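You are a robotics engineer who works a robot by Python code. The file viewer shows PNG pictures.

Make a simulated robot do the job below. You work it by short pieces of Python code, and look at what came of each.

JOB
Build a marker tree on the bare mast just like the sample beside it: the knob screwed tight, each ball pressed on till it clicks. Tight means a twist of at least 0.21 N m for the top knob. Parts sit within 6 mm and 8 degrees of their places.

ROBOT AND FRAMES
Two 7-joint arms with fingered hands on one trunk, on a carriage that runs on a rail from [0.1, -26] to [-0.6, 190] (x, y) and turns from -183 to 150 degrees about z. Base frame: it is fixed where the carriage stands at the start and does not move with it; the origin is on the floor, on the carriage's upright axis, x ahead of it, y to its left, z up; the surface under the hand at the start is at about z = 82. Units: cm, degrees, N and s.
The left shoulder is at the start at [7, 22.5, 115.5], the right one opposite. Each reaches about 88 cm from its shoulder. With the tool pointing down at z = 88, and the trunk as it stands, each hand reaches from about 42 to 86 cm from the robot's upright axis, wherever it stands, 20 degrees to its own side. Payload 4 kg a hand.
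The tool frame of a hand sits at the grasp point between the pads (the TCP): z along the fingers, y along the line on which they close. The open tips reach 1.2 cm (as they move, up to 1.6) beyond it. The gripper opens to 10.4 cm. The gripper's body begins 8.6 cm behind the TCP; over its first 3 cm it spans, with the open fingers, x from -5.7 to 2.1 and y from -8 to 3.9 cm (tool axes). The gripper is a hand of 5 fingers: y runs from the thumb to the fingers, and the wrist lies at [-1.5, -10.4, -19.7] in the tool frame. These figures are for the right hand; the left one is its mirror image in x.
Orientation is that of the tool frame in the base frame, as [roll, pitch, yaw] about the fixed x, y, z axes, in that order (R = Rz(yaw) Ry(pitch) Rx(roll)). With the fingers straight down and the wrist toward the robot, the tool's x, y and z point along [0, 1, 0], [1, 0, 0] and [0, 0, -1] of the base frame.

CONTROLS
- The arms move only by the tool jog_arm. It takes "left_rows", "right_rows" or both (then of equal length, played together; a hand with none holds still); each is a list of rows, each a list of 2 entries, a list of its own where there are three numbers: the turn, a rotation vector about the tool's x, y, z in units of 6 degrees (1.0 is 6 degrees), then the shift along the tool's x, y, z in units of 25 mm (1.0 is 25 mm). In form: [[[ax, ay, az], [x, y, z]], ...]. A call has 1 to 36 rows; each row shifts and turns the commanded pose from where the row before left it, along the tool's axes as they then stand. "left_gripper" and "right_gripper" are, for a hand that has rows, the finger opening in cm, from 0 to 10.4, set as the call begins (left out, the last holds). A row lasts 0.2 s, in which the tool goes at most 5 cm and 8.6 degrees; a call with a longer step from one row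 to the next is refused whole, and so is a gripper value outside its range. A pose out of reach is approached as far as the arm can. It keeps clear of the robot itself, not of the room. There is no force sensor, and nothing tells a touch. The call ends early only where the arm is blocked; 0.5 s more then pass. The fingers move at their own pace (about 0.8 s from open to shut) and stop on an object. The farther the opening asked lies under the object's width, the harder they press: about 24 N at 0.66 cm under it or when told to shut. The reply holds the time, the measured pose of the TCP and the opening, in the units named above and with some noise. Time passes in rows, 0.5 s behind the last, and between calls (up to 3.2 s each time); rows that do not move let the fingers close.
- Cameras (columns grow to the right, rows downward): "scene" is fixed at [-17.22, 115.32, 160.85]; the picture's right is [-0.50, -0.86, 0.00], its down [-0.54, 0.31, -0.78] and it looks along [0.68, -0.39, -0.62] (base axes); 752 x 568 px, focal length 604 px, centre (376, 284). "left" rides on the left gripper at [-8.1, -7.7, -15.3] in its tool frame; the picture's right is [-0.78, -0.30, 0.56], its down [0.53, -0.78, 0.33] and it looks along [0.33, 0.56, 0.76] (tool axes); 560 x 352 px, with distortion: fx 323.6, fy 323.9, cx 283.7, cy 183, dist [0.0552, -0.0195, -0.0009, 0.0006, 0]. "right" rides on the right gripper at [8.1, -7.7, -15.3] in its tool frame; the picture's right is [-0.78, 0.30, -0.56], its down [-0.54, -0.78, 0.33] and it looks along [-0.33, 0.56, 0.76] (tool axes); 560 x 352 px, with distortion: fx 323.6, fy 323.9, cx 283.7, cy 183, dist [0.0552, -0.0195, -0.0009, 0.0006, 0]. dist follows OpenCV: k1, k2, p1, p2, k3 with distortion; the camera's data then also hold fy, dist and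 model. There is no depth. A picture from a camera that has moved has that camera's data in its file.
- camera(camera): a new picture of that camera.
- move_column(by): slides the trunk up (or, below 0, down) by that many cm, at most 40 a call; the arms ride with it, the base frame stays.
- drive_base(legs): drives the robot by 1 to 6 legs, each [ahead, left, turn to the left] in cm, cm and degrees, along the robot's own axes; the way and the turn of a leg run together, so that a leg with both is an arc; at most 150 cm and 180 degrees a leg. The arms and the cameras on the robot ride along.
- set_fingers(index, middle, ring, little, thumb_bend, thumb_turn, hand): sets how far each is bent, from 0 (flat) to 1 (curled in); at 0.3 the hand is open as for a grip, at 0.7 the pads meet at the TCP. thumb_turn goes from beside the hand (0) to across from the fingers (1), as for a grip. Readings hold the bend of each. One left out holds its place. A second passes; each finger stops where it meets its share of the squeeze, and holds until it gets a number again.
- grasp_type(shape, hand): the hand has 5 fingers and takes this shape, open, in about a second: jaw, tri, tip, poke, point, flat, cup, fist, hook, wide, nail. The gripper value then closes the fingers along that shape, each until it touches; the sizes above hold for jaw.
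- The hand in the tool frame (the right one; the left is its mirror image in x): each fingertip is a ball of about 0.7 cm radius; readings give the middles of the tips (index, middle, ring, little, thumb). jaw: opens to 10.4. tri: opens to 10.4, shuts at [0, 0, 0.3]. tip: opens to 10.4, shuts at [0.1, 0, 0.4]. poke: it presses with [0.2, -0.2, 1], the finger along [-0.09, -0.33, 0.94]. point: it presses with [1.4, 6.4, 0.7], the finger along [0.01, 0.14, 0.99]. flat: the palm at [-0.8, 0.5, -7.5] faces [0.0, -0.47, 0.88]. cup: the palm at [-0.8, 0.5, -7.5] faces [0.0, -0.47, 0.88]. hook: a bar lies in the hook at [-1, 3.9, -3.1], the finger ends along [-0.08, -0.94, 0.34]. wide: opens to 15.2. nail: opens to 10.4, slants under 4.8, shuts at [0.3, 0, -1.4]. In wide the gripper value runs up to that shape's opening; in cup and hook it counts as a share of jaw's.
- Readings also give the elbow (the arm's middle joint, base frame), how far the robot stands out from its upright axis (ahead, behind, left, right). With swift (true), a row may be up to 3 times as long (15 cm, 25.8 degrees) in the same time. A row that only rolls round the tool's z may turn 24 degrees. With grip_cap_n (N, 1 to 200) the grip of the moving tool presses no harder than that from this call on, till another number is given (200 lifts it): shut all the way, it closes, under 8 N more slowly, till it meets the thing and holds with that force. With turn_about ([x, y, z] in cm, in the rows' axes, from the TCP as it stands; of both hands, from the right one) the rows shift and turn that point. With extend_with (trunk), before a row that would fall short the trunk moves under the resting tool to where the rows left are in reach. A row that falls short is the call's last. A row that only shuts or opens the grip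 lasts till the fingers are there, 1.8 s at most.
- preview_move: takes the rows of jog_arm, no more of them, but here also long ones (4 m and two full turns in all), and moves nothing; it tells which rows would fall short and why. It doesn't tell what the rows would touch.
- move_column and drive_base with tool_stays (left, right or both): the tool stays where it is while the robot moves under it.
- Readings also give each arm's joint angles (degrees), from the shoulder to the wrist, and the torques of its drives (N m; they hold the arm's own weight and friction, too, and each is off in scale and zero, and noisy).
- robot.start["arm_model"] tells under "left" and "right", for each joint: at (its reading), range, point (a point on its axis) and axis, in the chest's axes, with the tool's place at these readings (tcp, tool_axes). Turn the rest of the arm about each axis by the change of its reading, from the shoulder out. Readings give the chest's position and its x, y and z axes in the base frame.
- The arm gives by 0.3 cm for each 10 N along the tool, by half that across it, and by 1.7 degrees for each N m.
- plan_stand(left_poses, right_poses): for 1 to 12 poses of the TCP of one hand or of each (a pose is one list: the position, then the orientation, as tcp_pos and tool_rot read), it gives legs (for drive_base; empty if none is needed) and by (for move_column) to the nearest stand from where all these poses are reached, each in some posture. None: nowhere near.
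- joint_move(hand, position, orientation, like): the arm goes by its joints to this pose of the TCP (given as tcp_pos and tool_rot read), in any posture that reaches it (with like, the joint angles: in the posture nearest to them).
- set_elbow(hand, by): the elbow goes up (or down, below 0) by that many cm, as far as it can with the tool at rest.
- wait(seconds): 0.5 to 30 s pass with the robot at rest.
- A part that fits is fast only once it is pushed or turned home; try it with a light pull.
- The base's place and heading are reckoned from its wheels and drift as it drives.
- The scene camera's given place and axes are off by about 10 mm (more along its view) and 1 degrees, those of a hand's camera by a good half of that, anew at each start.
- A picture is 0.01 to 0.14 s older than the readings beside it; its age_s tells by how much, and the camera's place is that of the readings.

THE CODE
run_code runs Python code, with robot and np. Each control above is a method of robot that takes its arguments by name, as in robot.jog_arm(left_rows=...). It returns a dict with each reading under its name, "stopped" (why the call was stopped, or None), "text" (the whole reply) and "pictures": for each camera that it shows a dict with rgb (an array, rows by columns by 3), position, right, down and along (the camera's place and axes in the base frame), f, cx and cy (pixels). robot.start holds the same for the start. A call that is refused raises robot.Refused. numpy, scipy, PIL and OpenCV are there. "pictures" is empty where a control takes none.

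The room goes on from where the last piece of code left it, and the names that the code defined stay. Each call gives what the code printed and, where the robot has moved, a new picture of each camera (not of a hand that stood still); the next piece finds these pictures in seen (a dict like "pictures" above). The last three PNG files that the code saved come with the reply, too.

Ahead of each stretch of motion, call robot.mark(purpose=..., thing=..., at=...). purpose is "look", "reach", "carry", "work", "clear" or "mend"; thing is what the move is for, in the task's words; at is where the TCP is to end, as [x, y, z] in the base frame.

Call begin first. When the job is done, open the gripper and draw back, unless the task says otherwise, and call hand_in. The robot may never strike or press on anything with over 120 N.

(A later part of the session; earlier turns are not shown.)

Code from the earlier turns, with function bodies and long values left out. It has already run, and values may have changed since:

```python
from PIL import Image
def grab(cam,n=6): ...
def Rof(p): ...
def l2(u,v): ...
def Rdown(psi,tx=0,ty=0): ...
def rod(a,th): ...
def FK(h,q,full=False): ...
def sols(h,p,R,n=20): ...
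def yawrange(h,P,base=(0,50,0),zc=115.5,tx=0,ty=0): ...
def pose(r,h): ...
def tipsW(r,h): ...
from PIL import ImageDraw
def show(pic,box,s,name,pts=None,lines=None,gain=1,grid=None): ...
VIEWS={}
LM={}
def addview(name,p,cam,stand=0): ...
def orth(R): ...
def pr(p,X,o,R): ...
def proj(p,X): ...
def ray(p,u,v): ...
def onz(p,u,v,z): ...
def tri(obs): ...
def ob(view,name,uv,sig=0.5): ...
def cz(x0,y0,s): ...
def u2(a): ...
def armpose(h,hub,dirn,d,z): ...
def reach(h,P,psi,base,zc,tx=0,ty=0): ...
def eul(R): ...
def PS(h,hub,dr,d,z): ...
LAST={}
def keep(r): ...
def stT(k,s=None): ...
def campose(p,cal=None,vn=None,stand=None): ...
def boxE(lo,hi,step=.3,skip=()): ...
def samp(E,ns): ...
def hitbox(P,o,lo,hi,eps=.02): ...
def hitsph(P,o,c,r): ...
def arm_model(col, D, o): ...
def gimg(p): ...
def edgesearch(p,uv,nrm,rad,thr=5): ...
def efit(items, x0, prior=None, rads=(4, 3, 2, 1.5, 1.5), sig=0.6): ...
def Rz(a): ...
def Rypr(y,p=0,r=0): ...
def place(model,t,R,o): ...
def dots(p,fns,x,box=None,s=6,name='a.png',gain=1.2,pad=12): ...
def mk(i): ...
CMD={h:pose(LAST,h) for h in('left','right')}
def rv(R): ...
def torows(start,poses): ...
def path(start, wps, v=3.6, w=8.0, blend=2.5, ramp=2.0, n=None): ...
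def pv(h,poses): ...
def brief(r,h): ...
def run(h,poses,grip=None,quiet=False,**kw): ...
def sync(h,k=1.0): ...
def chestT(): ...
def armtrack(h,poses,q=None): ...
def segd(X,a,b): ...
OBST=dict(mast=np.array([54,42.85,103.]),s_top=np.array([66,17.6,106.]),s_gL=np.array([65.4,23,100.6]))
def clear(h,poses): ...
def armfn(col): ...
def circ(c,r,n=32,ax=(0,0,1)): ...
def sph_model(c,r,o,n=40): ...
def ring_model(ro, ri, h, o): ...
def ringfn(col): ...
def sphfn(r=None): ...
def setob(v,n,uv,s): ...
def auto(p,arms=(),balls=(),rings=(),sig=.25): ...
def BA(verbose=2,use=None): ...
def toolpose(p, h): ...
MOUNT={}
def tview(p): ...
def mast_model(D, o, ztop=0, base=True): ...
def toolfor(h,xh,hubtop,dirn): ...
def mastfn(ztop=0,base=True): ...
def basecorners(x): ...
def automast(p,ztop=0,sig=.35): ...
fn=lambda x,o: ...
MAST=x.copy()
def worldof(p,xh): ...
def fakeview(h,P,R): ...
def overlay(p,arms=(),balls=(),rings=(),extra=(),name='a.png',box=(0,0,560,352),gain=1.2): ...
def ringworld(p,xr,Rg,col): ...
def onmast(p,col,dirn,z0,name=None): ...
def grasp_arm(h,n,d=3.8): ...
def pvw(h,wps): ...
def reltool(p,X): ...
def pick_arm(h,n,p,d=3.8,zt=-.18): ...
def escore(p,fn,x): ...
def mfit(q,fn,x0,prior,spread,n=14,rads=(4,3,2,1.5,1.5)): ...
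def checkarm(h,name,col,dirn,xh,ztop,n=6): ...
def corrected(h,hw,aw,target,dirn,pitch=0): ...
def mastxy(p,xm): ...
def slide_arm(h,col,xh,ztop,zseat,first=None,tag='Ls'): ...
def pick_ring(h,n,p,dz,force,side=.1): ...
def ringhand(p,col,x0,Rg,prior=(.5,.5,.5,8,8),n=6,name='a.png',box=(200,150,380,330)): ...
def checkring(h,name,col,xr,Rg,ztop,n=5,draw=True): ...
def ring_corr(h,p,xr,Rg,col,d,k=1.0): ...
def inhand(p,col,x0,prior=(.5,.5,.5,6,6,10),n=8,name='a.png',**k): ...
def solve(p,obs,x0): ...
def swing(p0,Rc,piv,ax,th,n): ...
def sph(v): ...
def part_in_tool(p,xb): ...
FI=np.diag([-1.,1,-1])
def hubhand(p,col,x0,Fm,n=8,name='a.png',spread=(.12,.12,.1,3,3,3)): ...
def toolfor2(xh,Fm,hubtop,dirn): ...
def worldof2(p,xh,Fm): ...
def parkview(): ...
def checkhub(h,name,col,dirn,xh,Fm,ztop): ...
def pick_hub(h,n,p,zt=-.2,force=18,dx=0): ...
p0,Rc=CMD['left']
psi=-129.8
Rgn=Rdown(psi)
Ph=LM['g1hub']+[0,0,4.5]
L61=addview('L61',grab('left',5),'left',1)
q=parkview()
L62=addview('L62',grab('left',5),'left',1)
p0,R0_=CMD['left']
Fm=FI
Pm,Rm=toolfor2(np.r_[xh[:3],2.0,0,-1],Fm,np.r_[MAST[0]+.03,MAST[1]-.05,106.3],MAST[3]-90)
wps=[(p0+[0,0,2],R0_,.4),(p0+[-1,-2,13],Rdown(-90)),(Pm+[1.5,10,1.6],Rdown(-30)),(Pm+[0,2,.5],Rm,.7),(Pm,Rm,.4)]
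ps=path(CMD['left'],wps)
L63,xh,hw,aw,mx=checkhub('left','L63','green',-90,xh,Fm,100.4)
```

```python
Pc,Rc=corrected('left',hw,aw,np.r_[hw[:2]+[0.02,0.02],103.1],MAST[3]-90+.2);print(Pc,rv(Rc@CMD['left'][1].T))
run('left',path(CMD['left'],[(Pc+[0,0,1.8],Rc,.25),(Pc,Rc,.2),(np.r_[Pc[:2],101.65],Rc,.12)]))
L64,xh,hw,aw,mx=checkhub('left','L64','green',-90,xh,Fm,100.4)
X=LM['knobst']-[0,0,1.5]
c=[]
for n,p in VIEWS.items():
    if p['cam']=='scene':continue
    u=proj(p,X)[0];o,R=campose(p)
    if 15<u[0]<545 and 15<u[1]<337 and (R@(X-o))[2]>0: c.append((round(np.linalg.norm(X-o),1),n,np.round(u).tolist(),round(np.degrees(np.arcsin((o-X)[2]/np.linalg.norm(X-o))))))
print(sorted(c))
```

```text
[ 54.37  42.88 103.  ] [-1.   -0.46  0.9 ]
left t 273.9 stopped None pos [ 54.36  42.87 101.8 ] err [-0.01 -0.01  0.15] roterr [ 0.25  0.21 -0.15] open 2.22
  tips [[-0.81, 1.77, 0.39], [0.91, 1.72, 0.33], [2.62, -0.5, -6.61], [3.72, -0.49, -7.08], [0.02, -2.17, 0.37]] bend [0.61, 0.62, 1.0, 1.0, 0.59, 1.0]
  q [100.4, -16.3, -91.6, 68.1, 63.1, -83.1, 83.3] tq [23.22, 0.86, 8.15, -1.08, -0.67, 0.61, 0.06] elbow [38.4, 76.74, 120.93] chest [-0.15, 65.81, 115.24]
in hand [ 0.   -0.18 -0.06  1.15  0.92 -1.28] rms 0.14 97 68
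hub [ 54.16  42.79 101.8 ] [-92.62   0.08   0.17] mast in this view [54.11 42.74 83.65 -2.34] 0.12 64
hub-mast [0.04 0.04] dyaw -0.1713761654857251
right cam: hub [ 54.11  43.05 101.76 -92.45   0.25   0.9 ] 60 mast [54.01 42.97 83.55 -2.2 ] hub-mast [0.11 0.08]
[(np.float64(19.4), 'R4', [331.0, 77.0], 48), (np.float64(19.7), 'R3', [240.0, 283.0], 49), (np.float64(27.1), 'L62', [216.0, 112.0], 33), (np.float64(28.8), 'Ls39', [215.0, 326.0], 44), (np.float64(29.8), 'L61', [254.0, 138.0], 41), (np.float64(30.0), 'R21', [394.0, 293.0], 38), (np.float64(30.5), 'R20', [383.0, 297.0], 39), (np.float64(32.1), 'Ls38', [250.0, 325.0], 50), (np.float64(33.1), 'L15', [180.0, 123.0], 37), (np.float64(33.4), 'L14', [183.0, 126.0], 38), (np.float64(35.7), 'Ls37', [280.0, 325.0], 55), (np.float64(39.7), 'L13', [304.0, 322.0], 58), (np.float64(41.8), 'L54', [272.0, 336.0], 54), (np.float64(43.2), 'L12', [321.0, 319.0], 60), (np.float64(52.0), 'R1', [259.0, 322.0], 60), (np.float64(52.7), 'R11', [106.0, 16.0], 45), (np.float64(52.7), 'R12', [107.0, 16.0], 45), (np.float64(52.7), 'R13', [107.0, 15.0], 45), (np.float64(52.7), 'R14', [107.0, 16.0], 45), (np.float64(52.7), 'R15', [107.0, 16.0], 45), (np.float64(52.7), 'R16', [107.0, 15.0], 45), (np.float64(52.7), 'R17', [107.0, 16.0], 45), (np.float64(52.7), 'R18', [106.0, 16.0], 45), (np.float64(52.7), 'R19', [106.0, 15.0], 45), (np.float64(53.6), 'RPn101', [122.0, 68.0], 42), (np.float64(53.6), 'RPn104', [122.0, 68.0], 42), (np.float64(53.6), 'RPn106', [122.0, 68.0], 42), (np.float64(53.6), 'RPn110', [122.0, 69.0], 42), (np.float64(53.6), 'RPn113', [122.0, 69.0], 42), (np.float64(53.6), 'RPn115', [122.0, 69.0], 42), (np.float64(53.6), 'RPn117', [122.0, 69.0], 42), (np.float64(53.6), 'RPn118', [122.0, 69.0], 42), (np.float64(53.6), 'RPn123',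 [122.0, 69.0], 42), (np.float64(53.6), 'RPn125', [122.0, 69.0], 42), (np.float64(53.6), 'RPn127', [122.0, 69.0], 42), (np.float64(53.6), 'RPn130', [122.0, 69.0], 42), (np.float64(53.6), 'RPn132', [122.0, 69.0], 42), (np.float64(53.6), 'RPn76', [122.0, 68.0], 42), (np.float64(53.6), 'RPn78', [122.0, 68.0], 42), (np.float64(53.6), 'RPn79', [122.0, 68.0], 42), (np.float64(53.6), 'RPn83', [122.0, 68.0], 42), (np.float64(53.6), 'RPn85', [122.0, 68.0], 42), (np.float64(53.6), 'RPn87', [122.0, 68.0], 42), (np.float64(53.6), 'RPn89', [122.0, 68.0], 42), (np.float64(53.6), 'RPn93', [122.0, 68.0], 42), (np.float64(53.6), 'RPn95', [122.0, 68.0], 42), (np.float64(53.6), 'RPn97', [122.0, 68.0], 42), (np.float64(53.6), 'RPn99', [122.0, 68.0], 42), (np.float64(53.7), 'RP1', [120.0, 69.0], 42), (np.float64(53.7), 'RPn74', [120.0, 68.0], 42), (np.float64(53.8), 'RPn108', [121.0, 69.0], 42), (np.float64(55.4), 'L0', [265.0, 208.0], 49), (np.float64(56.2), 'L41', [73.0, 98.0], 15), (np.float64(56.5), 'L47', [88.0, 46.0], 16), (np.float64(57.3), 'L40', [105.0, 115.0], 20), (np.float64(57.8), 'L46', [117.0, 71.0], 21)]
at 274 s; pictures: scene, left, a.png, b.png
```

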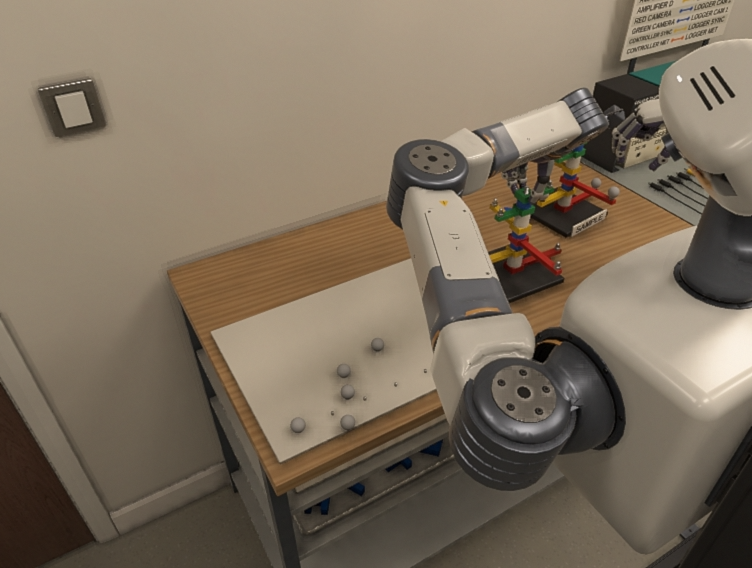

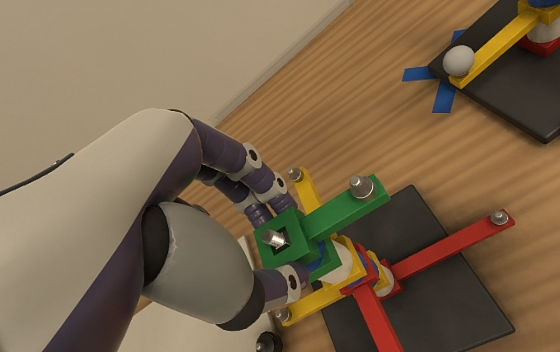

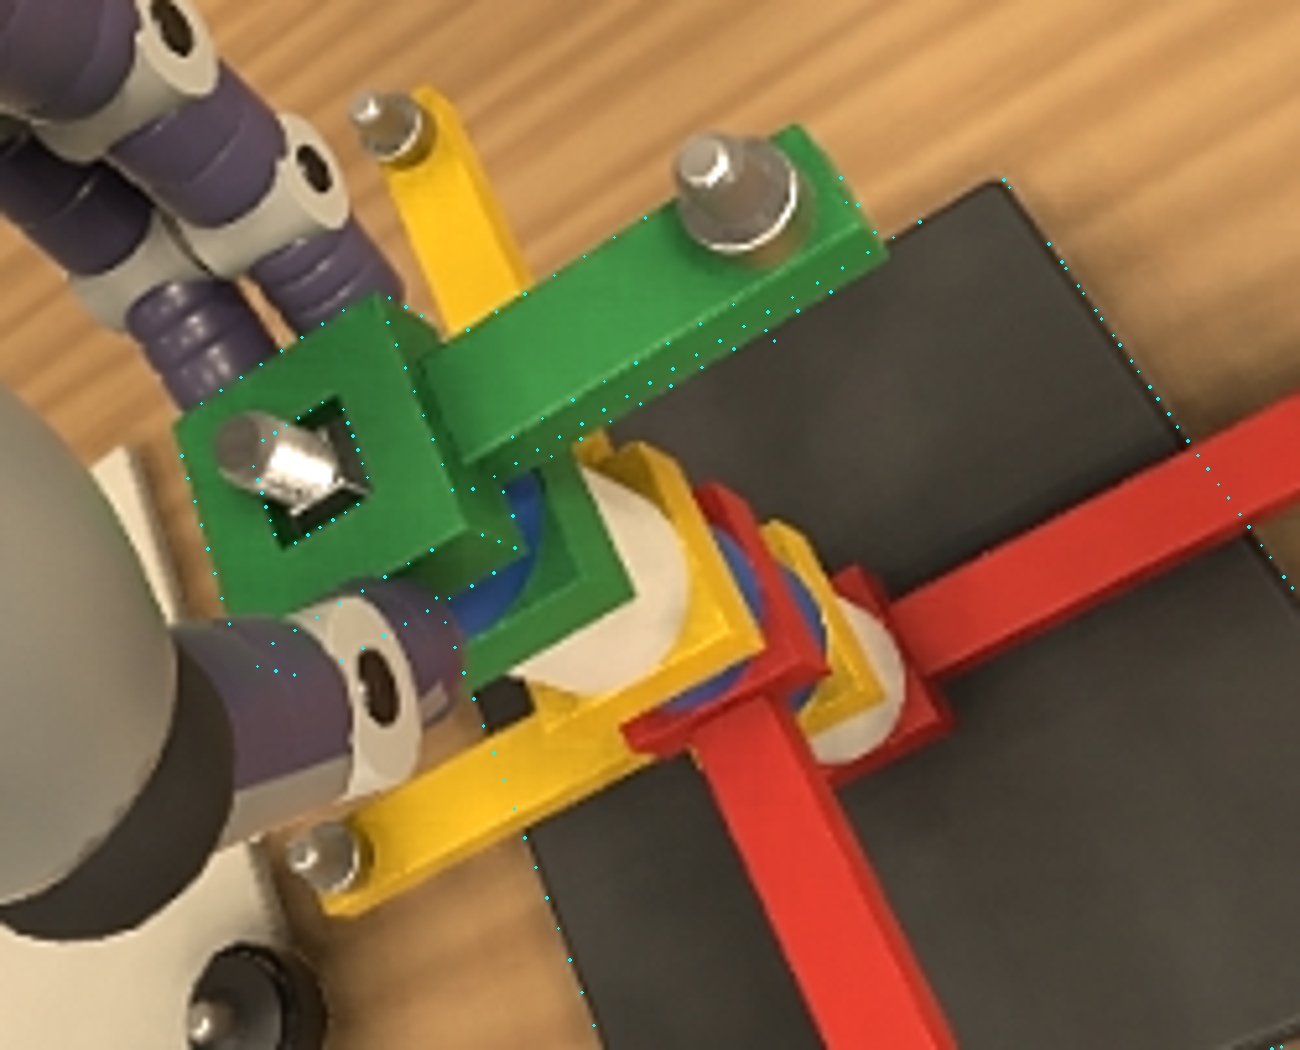

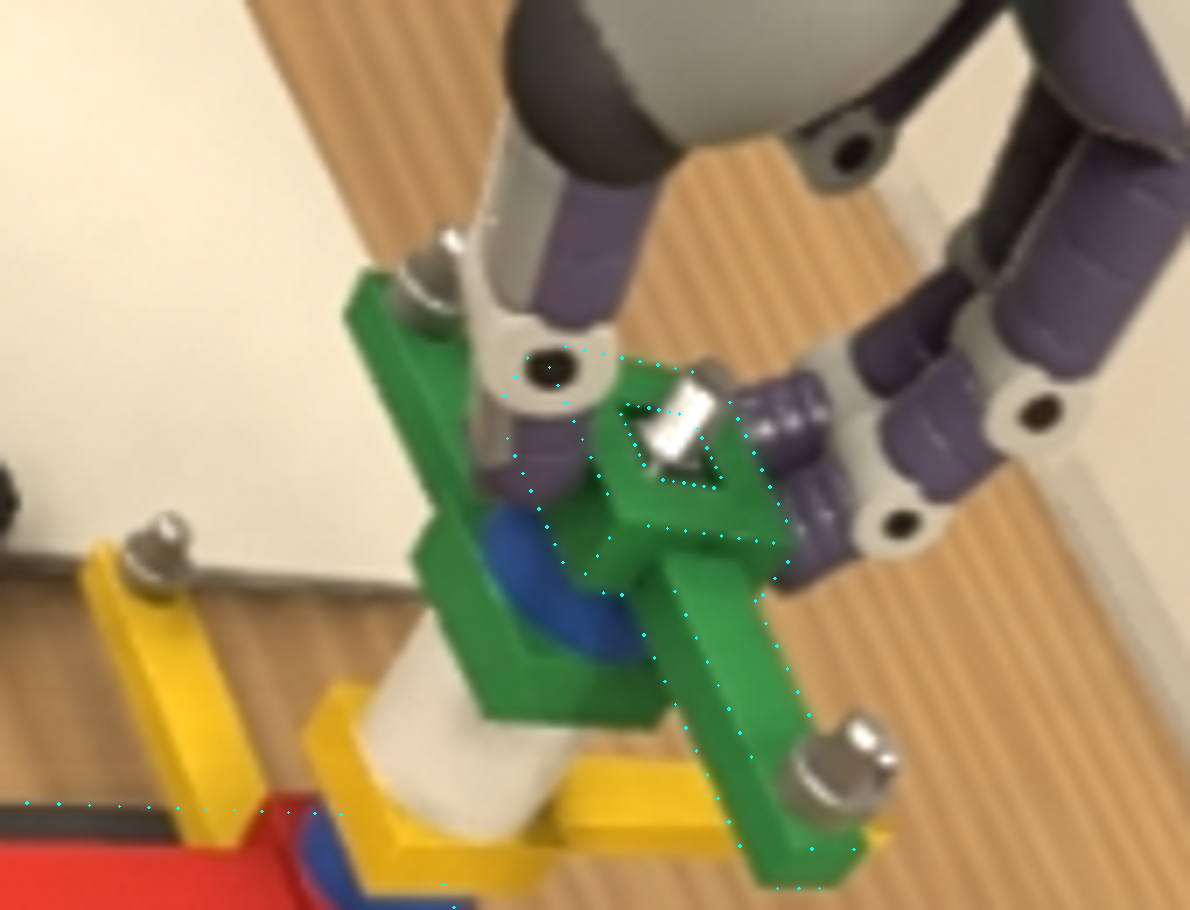

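```python
def sheet(names,X,half=3.0,size=420,gain=2.2,name='a.png',fns=None,x=None,cols=3):
    ims=[]
    for n in names:
        p=VIEWS[n] if isinstance(n,str) else n;u=proj(p,X)[0];o,R=campose(p);r=half*p['f']/(R@(X-o))[2]*1.1
        box=(u[0]-r,u[1]-r,u[0]+r,u[1]+r)
        im=(dots(p,fns,x,box=box,s=size/(2*r),name=None,gain=gain) if fns else show(p,box,size/(2*r),None,gain=gain)).resize((size,size));ImageDraw.Draw(im).text((5,5),p.get('name',''),fill=(255,0,255));ims.append(im)
    im=Image.new('RGB',(size*cols,size*((len(ims)+cols-1)//cols)))
    for i,a in enumerate(ims):im.paste(a,(size*(i%cols),size*(i//cols)))
    im.save(name)
X=LM['knobst']-[0,0,1.4]
sheet(['R4','R3','L62','Ls39','L54','L15','L41','L47','L51'],X,half=2.5)
sheet(['L45','L50','L49','L44','L48','L43'],np.array([66.29,17.73,103.6]),half=4,name='b.png')
```

```text
at 274 s; pictures: a.png, b.png
```

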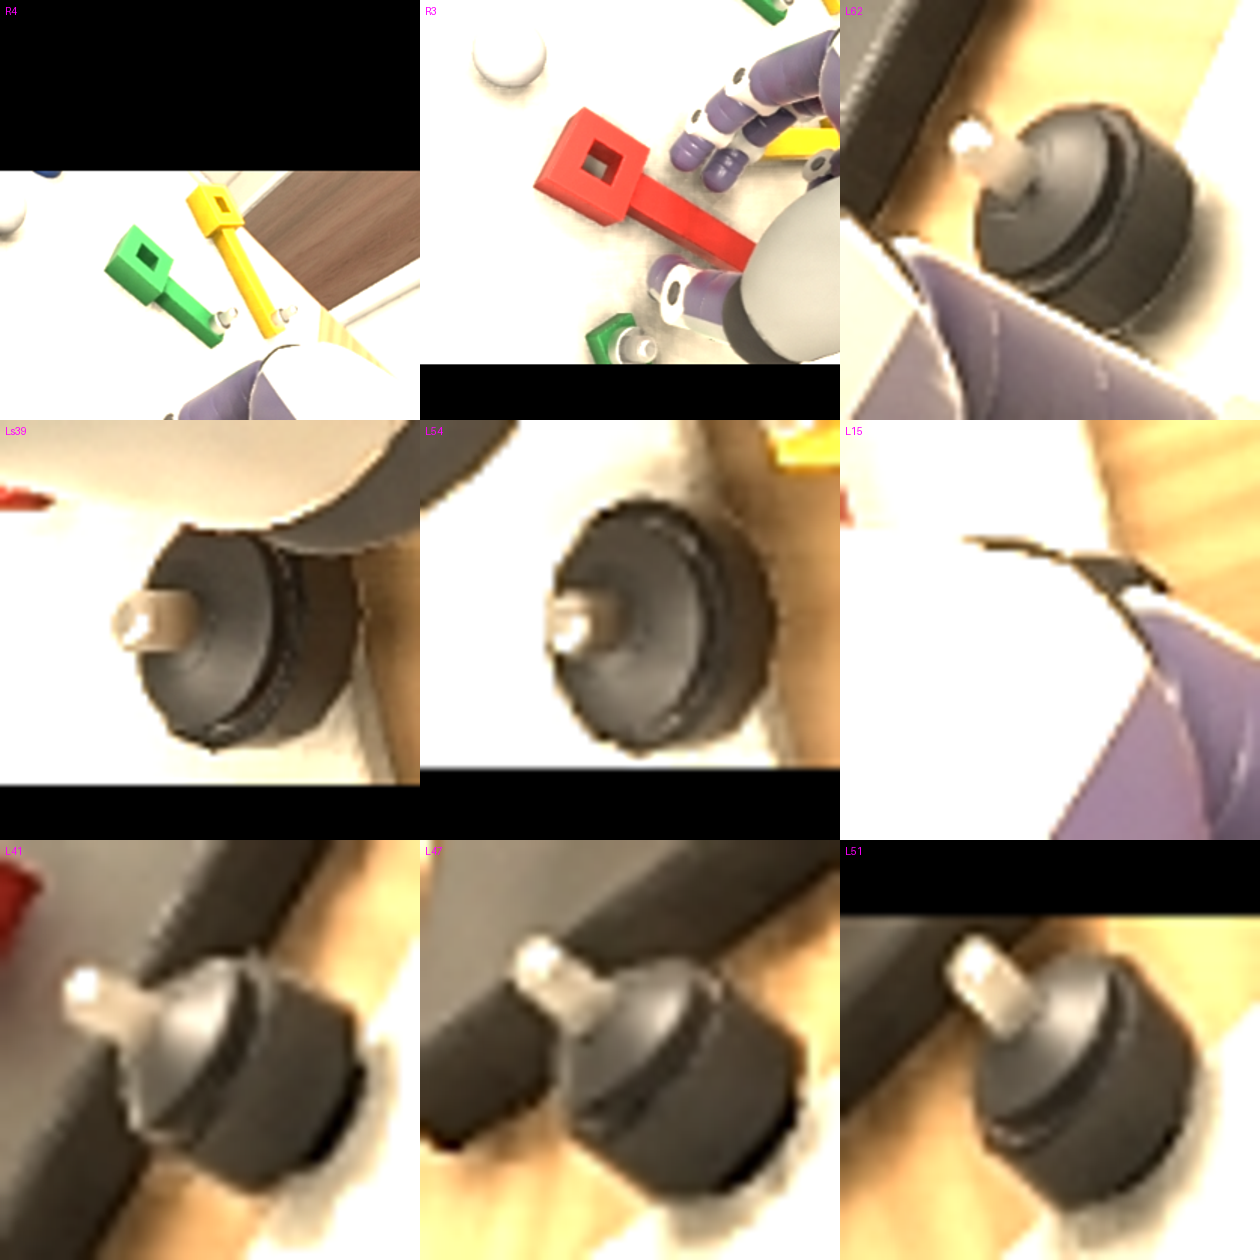

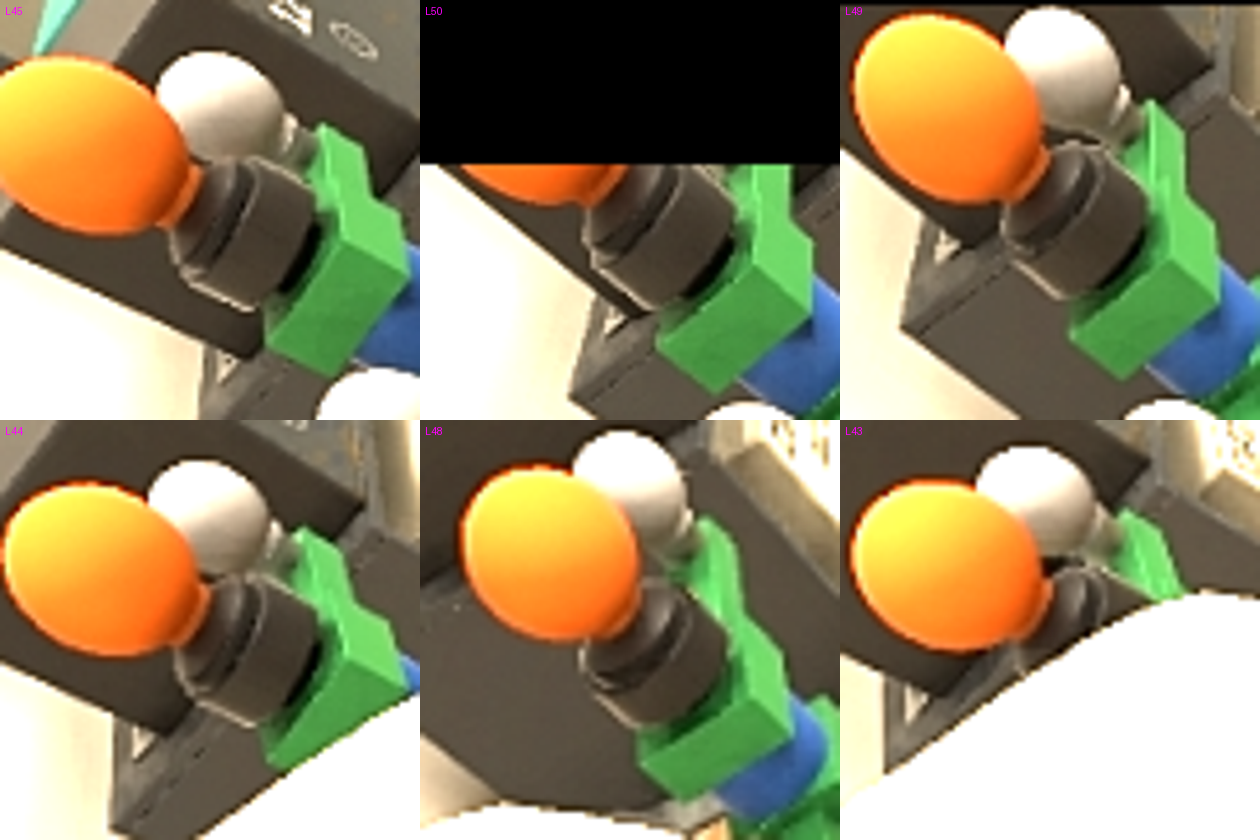

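```python
def knob_model(D,o,stud=True):
    # origin: top of the body (shoulder). D: rb,hb,rc,hc,rs,zs
    rb,hb,rc,hc,rs,zs=D
    Ps=[];Ts=[];V=[]
    Dh=np.hypot(o[0],o[1]);u=np.array([o[0],o[1],0])/Dh;a0=np.arctan2(o[1],o[0])
    P,T,N=circ([0,0,0],rb,40);Ps+=[P];Ts+=[T];V+=[N@u>-.25]
    P,T,N=circ([0,0,-hb],rb,40);Ps+=[P];Ts+=[T];V+=[N@u>.15]
    P,T,N=circ([0,0,hc],rc,36);Ps+=[P];Ts+=[T];V+=[(N@u>-.85)]
    for r,z0,z1,n in ((rb,-hb,0,6),(rs,zs-.7,zs-.15,4)):
        da=np.arccos(min(1,r/Dh))
        for s in(1,-1):
            z=z0+(z1-z0)*(np.arange(n)+.5)/n;Ps.append(np.c_[np.full(n,r*np.cos(a0+s*da)),np.full(n,r*np.sin(a0+s*da)),z]);Ts.append(np.tile([0,0,1.],(n,1)));V.append(np.ones(n,bool)&(stud or r==rb))
    P,T,N=circ([0,0,zs-.05],rs*.9,12);Ps+=[P];Ts+=[T];V+=[(N@u<-.3)&stud]
    return np.concatenate(Ps),np.concatenate(Ts),np.concatenate(V)
fk=lambda x,o: place(lambda ol:knob_model(x[3:9],ol),x[:3],np.eye(3),o)
names=['L62','Ls39','L54','L41','L47','L51','L46','L40','RPn132']
x0=np.r_[54.18,57.58,84.35,1.35,1.25,1.15,.25,.3,1.4]
xk=efit([(VIEWS[n],fk) for n in names],x0,prior=[.3,.3,.3,.2,.3,.2,.2,.1,.3],rads=(3,2,2,1.5,1.5));print(xk,efit.sd,efit.rms)
sheet(names,xk[:3],half=2.3,fns=[fk],x=xk)
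```

```text
[54.19 57.5  84.72  1.36  1.66  1.24 -0.09  0.38  1.07] [0.01 0.01 0.02 0.01 0.02 0.01 0.02 0.02 0.03] 0.3686968353218238
at 274 s; pictures: a.png
```

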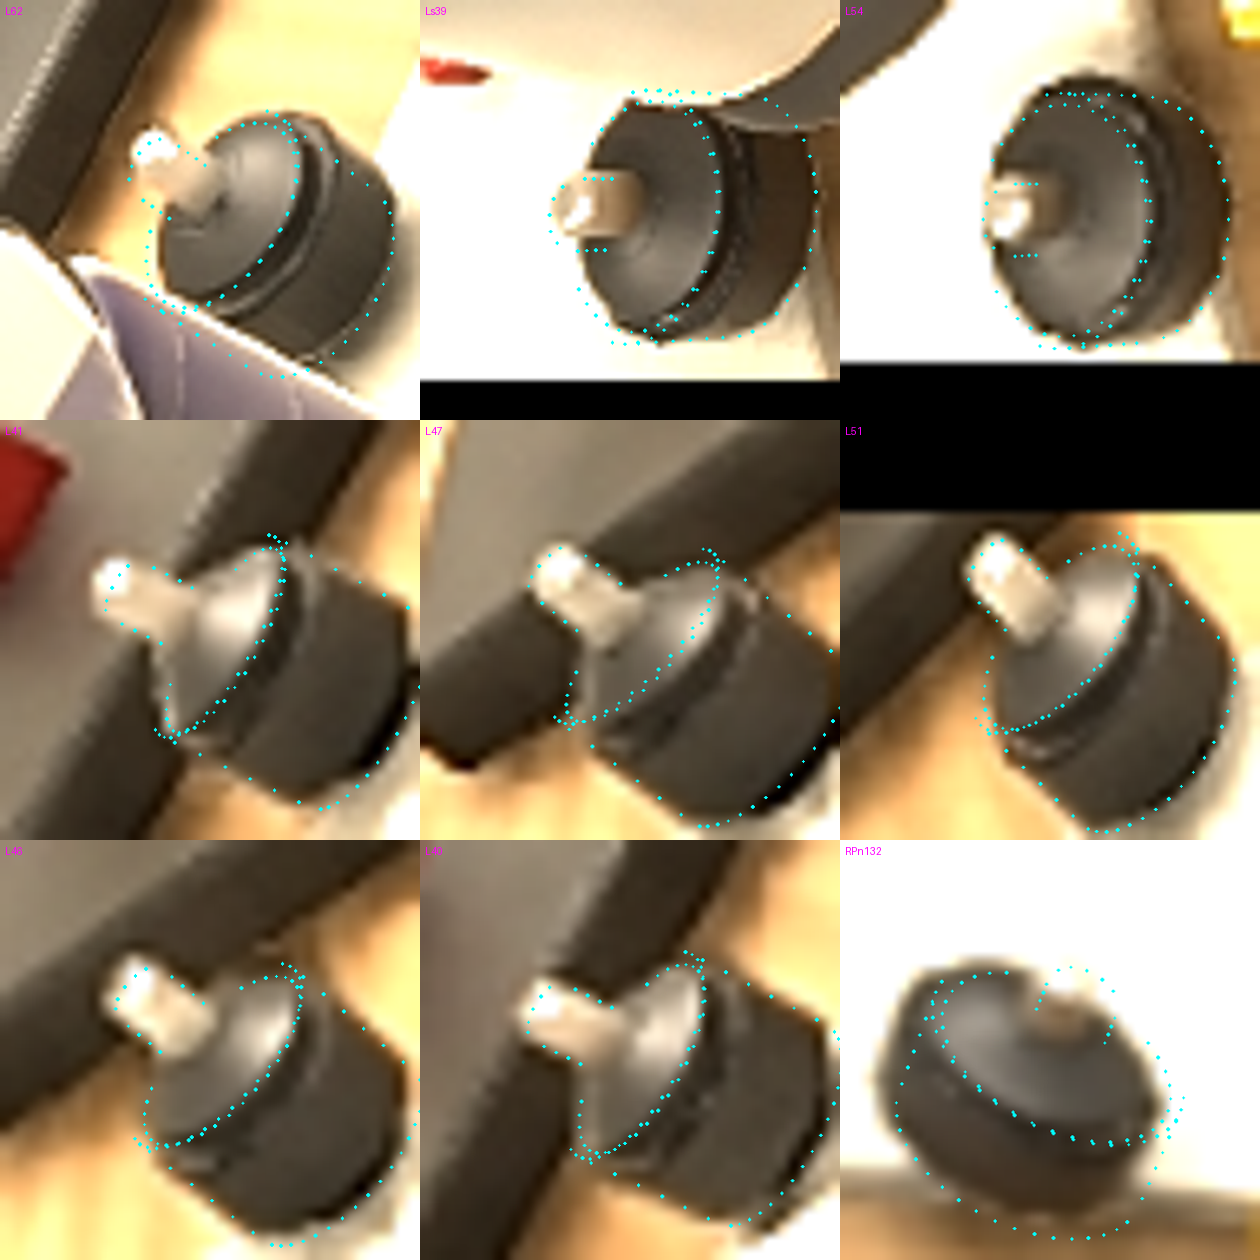

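```python
names=['L62','Ls39','L54','L41','L47','L51','L46','L40','L53']
def fkv(i): return lambda x,o: place(lambda ol:knob_model(x[3:9],ol),x[:3]+x[9+3*i:12+3*i],np.eye(3),o)
x0=np.r_[54.18,57.55,84.3,1.38,1.12,1.2,.35,.3,1.42,np.zeros(3*len(names))]
pri=np.r_[.3,.3,.1,.1,.08,.08,.05,.03,.1,np.full(3*len(names),.1)]
xk=efit([(VIEWS[n],fkv(i)) for i,n in enumerate(names)],x0,prior=pri,rads=(2,2,1.5,1.5,1));print(xk[:9],efit.sd[:9],efit.rms);print(xk[9:].reshape(-1,3))
ims=[]
for i,n in enumerate(names):
    sheet([n],xk[:3],half=2.3,fns=[fkv(i)],x=xk,name='t.png',cols=1);ims.append(Image.open('t.png').copy())
im=Image.new('RGB',(1260,1260))
for i,a in enumerate(ims):im.paste(a,(420*(i%3),420*(i//3)))
im.save('a.png')
import os;os.remove('t.png')
```

```text
[54.22 57.43 84.36  1.43  1.17  1.23  0.24  0.35  1.45] [0.05 0.07 0.07 0.01 0.02 0.01 0.02 0.01 0.03] 0.19916634338827463
[[-0.24 -0.01 -0.05]
 [ 0.04 -0.   -0.01]
 [ 0.06 -0.02  0.04]
 [-0.01 -0.02  0.08]
 [-0.    0.02 -0.09]
 [-0.05  0.02 -0.06]
 [ 0.02 -0.01  0.02]
 [-0.01 -0.02  0.04]
 [-0.    0.02  0.08]]
at 274 s; pictures: a.png
```

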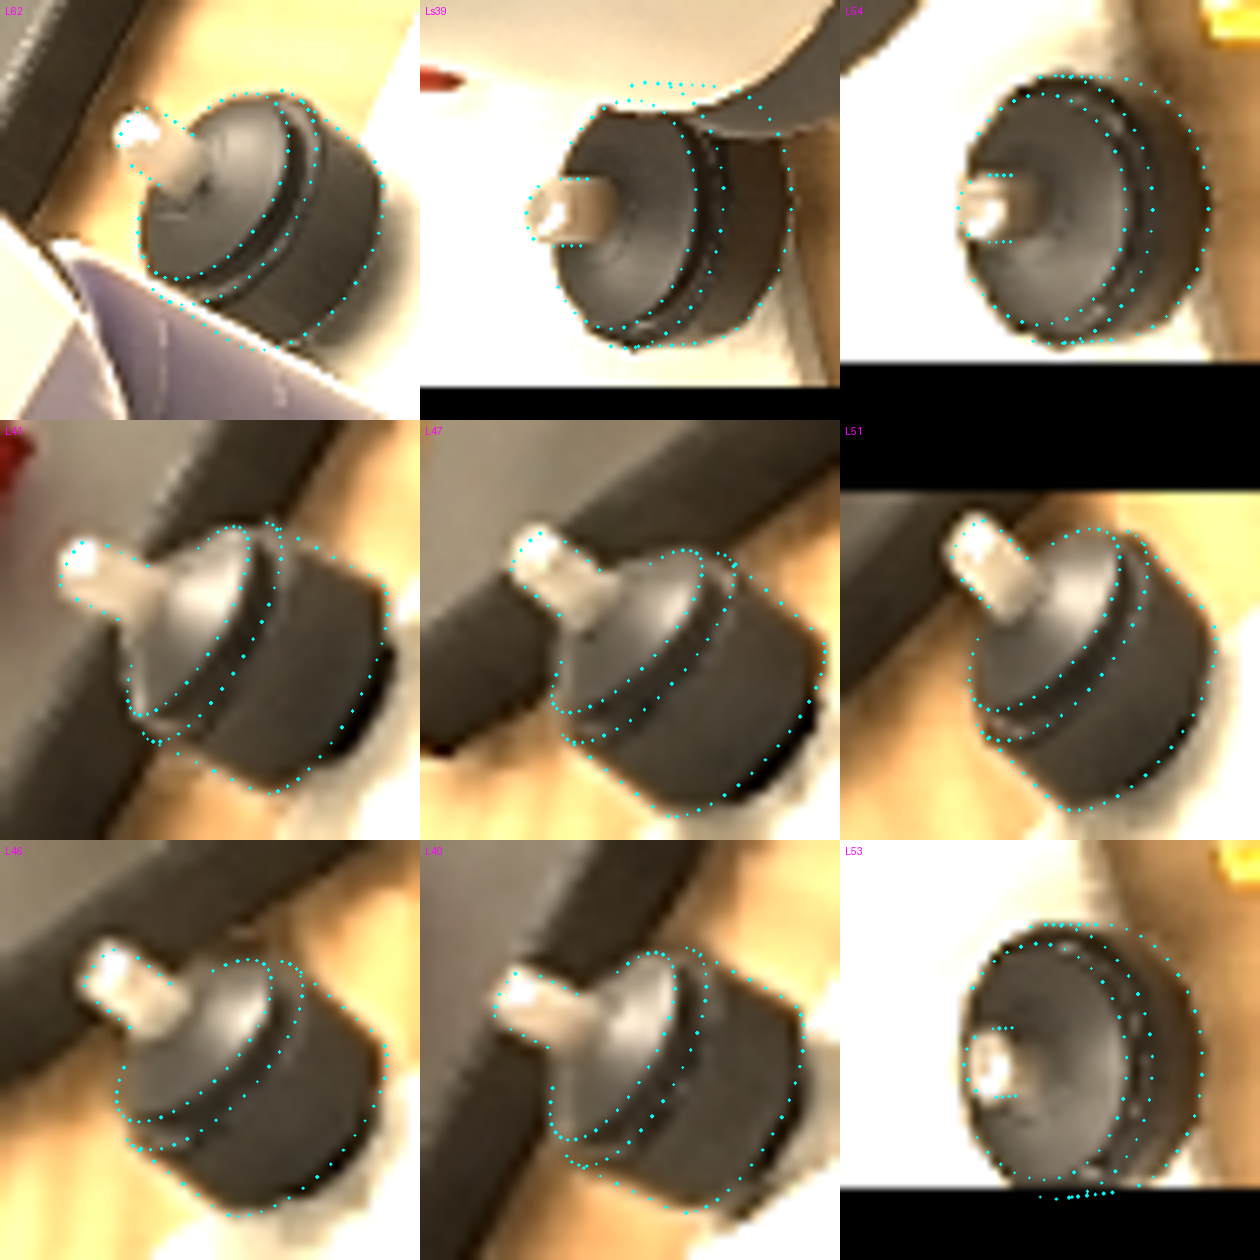

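```python
KD=xk[3:9].copy();KD[4]=.32;LM['knob']=np.r_[54.18,57.45,84.36]
q=VIEWS['RPn132']
for nm,a,b in [('DIP',(278.3,181),(258.1,74.2)),('PIP',(250.5,153.5),(278.1,58.4)),('thumbIP',(292.3,281.7),(208,52.2))]:
    X,e=tri([(L64,*a),(q,*b)]);print(nm,reltool(L64,X)[0],e)
print(robot.start['arm_model']['right']['range'],LAST['right_joint angles'],OBST)
```

```text
DIP [-1.59  2.44 -1.01] [array([-0.2,  2.6]), array([1.4, 0.6])]
PIP [-1.8   3.09 -3.5 ] [array([0.1, 2.6]), array([1.4, 0.4])]
thumbIP [-0.78 -3.28 -1.68] [array([-1. ,  2.4]), array([1.1, 1. ])]
[[-66.0, 170.0], [-23.0, 147.0], [-147.0, 147.0], [2.0, 144.0], [-164.0, 164.0], [-115.0, 115.0], [-172.0, 172.0]] [137.3, 94.4, -118.1, 105.2, 114.9, -68.1, -30.6] {'mast': array([ 54.  ,  42.85, 103.  ]), 's_top': array([ 66. ,  17.6, 106. ]), 's_gL': array([ 65.4,  23. , 100.6])}
at 274 s; pictures: none, as the robot has not moved
```

```python
Pk=np.array([54.1,42.85,103.4])
for h,ps0 in (('right',42),('left',-3)):
    for sgn in (1,-1):
        poses=path(CMD[h],[(Pk,Rdown(ps0))])+[(Pk,Rdown(ps0+sgn*a)) for a in range(0,271,5)]
        n0=len(poses)-55
        tr=armtrack(h,poses)[n0:]
        print(h,sgn)
        for a,t in list(zip(range(0,271,5),tr))[::4]:
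            print('  ',ps0+sgn*a,t[1],np.round(t[0]),np.round(t[2][3]))
            if not t[1]:break
```

```text
right 1
   42 True [ 128.   60. -124.  108.  107.  -47.   -0.] [ 22.  15. 126.]
   62 True [ 120.   59. -117.  100.  123.  -54.  -31.] [ 24.  15. 124.]
   82 True [ 114.   55. -111.   91.  133.  -66.  -56.] [ 26.  16. 123.]
   102 True [ 110.   50. -108.   82.  139.  -79.  -76.] [ 29.  19. 123.]
   122 True [ 108.   44. -106.   74.  140.  -92.  -93.] [ 32.  21. 123.]
   142 True [ 106.   37. -105.   67.  138. -104. -109.] [ 34.  24. 122.]
   162 True [ 105.   32. -105.   64.  134. -114. -126.] [ 36.  27. 123.]
   182 True [ 114.   26. -122.   64.  137. -114. -149.] [ 36.  30. 127.]
   202 True [ 117.   22. -128.   67.  132. -114. -168.] [ 36.  32. 129.]
   222 False [ 115.   27. -117.   81.  116. -114. -171.] [ 35.  30. 128.]
right -1
   42 True [ 128.   60. -124.  108.  107.  -47.   -0.] [ 22.  15. 126.]
   22 True [ 134.   57. -130.  114.   90.  -48.   35.] [ 22.  16. 128.]
   2 True [ 136.   52. -132.  117.   78.  -55.   65.] [ 23.  17. 130.]
   -18 True [ 136.   45. -133.  118.   76.  -66.   89.] [ 25.  20. 132.]
   -38 True [ 135.   38. -132.  114.   81.  -76.  108.] [ 27.  24. 134.]
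   -58 True [ 133.   31. -132.  109.   89.  -85.  123.] [ 29.  27. 135.]
   -78 True [ 131.   26. -132.  101.   98.  -93.  136.] [ 31.  30. 135.]
   -98 True [ 128.   22. -133.   92.  108.  -99.  149.] [ 33.  32. 134.]
   -118 True [ 126.   19. -134.   83.  118. -105.  161.] [ 34.  33. 133.]
   -138 True [ 126.   15. -142.   74.  133. -105.  171.] [ 35.  36. 133.]
   -158 False [ 121.   13. -146.   59.  143. -113.  171.] [ 36.  37. 131.]
left 1
   -3 True [102. -17. -90.  66.  65. -85.  81.] [ 38.  76. 122.]
   17 False [106. -22. -96.  59.  73. -92.  98.] [ 36.  74. 124.]
left -1
   -3 True [102. -17. -90.  66.  65. -85.  81.] [ 38.  76. 122.]
   -23 True [100. -11. -88.  71.  67. -75.  64.] [ 39.  80. 121.]
   -43 True [ 97.  -7. -85.  72.  73. -67.  41.] [ 40.  82. 120.]
   -63 True [ 94.  -6. -81.  68.  83. -63.  13.] [ 40.  83. 118.]
   -83 True [ 91.  -9. -76.  59.  94. -67. -17.] [ 40.  81. 116.]
   -103 True [ 91. -15. -71.  43. 103. -77. -46.] [ 39.  78. 116.]
   -123 False [ 98. -22. -90.  25. 132. -84. -75.] [ 37.  74. 120.]
at 274 s; pictures: none, as the robot has not moved
```

```python
for a in (15,25,35,45):
    print(a,end=' ');pvw('left',[(Pk+[0,0,3],Rdown(-3)),(Pk,Rdown(a))])
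for a in (-110,-120,-130,-140):
    print(a,end=' ');pvw('left',[(Pk+[0,0,3],Rdown(-3)),(Pk,Rdown(-60)),(Pk,Rdown(-100)),(Pk,Rdown(a))])
print('right')
pvw('right',[(Pk+[0,-4,4],Rdown(60)),(Pk,Rdown(120)),(Pk,Rdown(170)),(Pk,Rdown(100)),(Pk,Rdown(30)),(Pk,Rdown(-40)),(Pk,Rdown(-100)),(Pk,Rdown(-130))])
```

```text
15 left hand would fall short: row 2 (row 2: the arm would meet the robot's body; short by 1.3 cm and 8.0 degrees; no clear posture reaches the last pose from here; it does with the tool turned by [-8.0, -13.0, 0.0] degrees about the base axes; with extend_with the robot looks for a place from which the rows are in reach)
left fingertips at the last pose, as now bent (base frame): [[56.0, 42.5, 103.0], [55.4, 44.1, 103.0], [52.9, 45.1, 110.0], [52.6, 46.2, 110.5], [51.9, 42.2, 103.1]]
25 left hand would fall short: row 2 (row 2: the arm would meet the robot's body; short by 1.9 cm and 18.0 degrees; no clear posture reaches the last pose from here; it does with the tool turned by [-14.0, -6.0, 0.0] degrees about the base axes; with extend_with the robot looks for a place from which the rows are in reach)
left fingertips at the last pose, as now bent (base frame): [[56.0, 42.8, 103.0], [55.2, 44.3, 103.0], [52.5, 44.9, 110.0], [52.0, 45.9, 110.5], [52.0, 41.9, 103.1]]
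35 left hand would fall short: row 2 (row 2: the arm would meet the robot's body; short by 2.2 cm and 28.0 degrees; no clear posture reaches the last pose from here; it does with the tool turned by [-25.0, -17.0, 0.0] degrees about the base axes; with extend_with the robot looks for a place from which the rows are in reach)
left fingertips at the last pose, as now bent (base frame): [[56.0, 43.2, 103.0], [54.9, 44.5, 103.0], [52.2, 44.6, 110.0], [51.5, 45.6, 110.5], [52.2, 41.5, 103.1]]
45 left hand would fall short: row 2 (row 2: the arm would meet the robot's body; short by 2.4 cm and 38.0 degrees; no clear posture reaches the last pose from here; it does with the tool turned by [-21.0, -21.0, 0.0] degrees about the base axes; with extend_with the robot looks for a place from which the rows are in reach)
left fingertips at the last pose, as now bent (base frame): [[55.9, 43.5, 103.0], [54.6, 44.6, 103.0], [51.9, 44.2, 110.0], [51.1, 45.1, 110.5], [52.5, 41.2, 103.1]]
-110 every row is in reach
left fingertips at the last pose, as now bent (base frame): [[52.6, 41.4, 103.0], [54.3, 40.9, 103.0], [56.6, 42.4, 110.0], [57.7, 42.0, 110.5], [54.8, 44.9, 103.1]]
-120 left hand would fall short: row 4 (row 4: the arm would meet the robot's body; short by 0.0 cm and 4.0 degrees; no clear posture reaches the last pose from here; it does with the tool turned by [-8.0, -13.0, 0.0] degrees about the base axes; with extend_with the robot looks for a place from which the rows are in reach)
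left fingertips at the last pose, as now bent (base frame): [[52.4, 41.6, 103.0], [53.9, 40.9, 103.0], [56.4, 42.0, 110.0], [57.5, 41.4, 110.5], [55.1, 44.7, 103.1]]
-130 left hand would fall short: row 4 (row 4: the arm would meet the robot's body; short by 0.0 cm and 15.0 degrees; no clear posture reaches the last pose from here; it does with the tool turned by [2.0, -30.0, 0.0] degrees about the base axes; with extend_with the robot looks for a place from which the rows are in reach)
left fingertips at the last pose, as now bent (base frame): [[52.2, 41.9, 103.0], [53.6, 40.9, 103.0], [56.3, 41.6, 110.0], [57.2, 40.8, 110.5], [55.4, 44.5, 103.1]]
-140 left hand would fall short: row 4 (row 4: the arm would meet the robot's body; short by 0.0 cm and 25.0 degrees; no clear posture reaches the last pose from here; it does with the tool turned by [-3.0, -30.0, 0.0] degrees about the base axes; with extend_with the robot looks for a place from which the rows are in reach)
left fingertips at the last pose, as now bent (base frame): [[52.1, 42.3, 103.0], [53.3, 41.0, 103.0], [56.0, 41.2, 110.0], [56.8, 40.3, 110.5], [55.7, 44.2, 103.1]]
right
right hand would fall short: row 6, 7, 8 (row 6: the arm would meet the other arm; short by 0.0 cm and 64.0 degrees; another posture of the arm reaches the last pose; with extend_with the robot looks for a place from which the rows are in reach)
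right fingertips at the last pose, as now bent (base frame): [[53.0, 39.9, 103.0], [51.6, 41.0, 103.0], [52.7, 44.9, 108.9], [51.9, 45.7, 109.5], [56.1, 45.0, 103.1]]
at 274 s; pictures: scene
```

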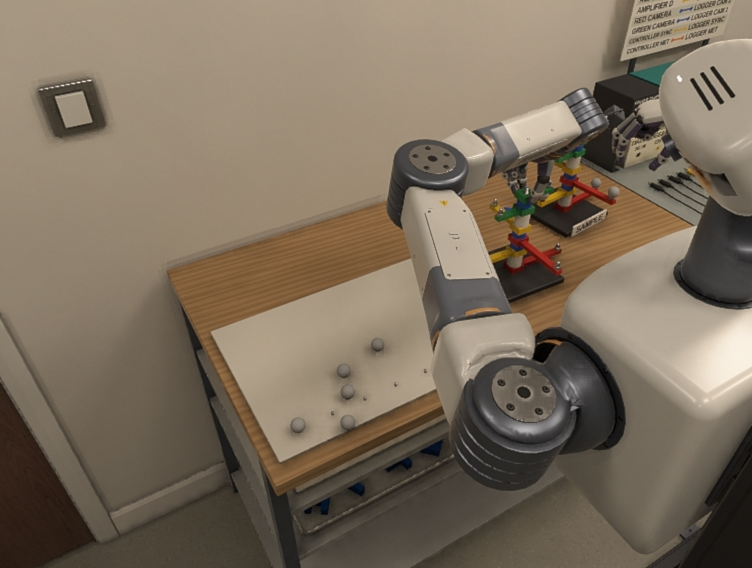

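```python
p0,Rc=CMD['left']
Rk=Rdown(-5,-2,0)
Ph=LM['knob']+[0,0,4.2]
wps=[(p0+[0,0,4.2],Rc,.5),(p0+[0,8,5],Rk),(Ph+[0,1.2,14],Rk),(Ph+[0,.4,3],Rk,.8),(Ph,Rk,.45)]
ps=path(CMD['left'],wps);clear('left',ps);pvw('left',wps+[(Ph-[0,0,4.5],Rk)])
camp=np.array([P+R@MOUNT['left'][0] for P,R in ps]);print(np.round(camp[::2],1))
robot.mark(purpose='clear',thing='second green arm',at=list(np.round(p0+[0,0,4.2],1)))
run('left',[CMD['left']],grip=4.3,quiet=True)
robot.mark(purpose='reach',thing='knob',at=list(np.round(LM['knob']-[0,0,.2],1)))
run('left',ps)
L65=addview('L65',grab('left',6),'left',1)
knobfn=lambda x,o: place(lambda ol:knob_model(KD,ol),x[:3],Rypr(0,*x[3:5]),o)
xk1=mfit(L65,knobfn,np.r_[LM['knob'],0,0],[.3,.3,.08,1,1],[.1,.1,.03,.5,.5],5);print(xk1,efit.rms,efit.n)
dots(L65,[knobfn],xk1,box=(260,200,380,310),name='a.png',gain=2.2,s=10)
q=parkview();show(q,(100,0,360,200),4,'b.png',gain=1.3)
```

```text
arm axis clearance {'mast': np.float64(20.8), 's_top': np.float64(38.9), 's_gL': np.float64(37.6)} allok True q end [  89.    8. -102.   97.   48.  -77.   93.] elbow [ 40.74  91.22 114.39]
every row is in reach
left fingertips at the last pose, as now bent (base frame): [[55.8, 56.4, 83.7], [55.9, 58.1, 83.7], [53.6, 59.9, 90.6], [53.7, 61.1, 91.1], [51.9, 57.6, 83.7]]
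[[ 45.8  35.5 117.3]
 [ 45.8  35.9 120.2]
 [ 45.6  41.1 121.4]
 [ 45.4  47.7 119.4]
 [ 45.3  51.1 115.1]
 [ 45.3  50.7 109.5]
 [ 45.3  50.3 105. ]
 [ 45.3  50.1 103.6]]
left t 278.6 stopped None pos [54.09 57.4  88.58] err [-0.09 -0.05  0.02] roterr [-0.02 -0.2  -0.4 ] open 4.32
  tips [[-0.83, 2.93, 0.32], [0.88, 2.93, 0.34], [2.54, -0.74, -5.51], [3.64, -0.75, -6.28], [-0.04, -2.95, 0.26]] bend [0.53, 0.53, 0.95, 0.96, 0.53, 1.0]
  q [89.0, 8.1, -102.0, 96.9, 47.5, -76.8, 92.8] tq [23.76, -0.27, 8.26, -0.97, -1.16, 0.05, 0.06] elbow [40.78, 91.22, 114.46] chest [-0.22, 65.84, 115.47]
[54.05 57.33 84.66  1.25  0.  ] 0.23909986903335173 95
at 279 s; pictures: scene, left, a.png, b.png
```

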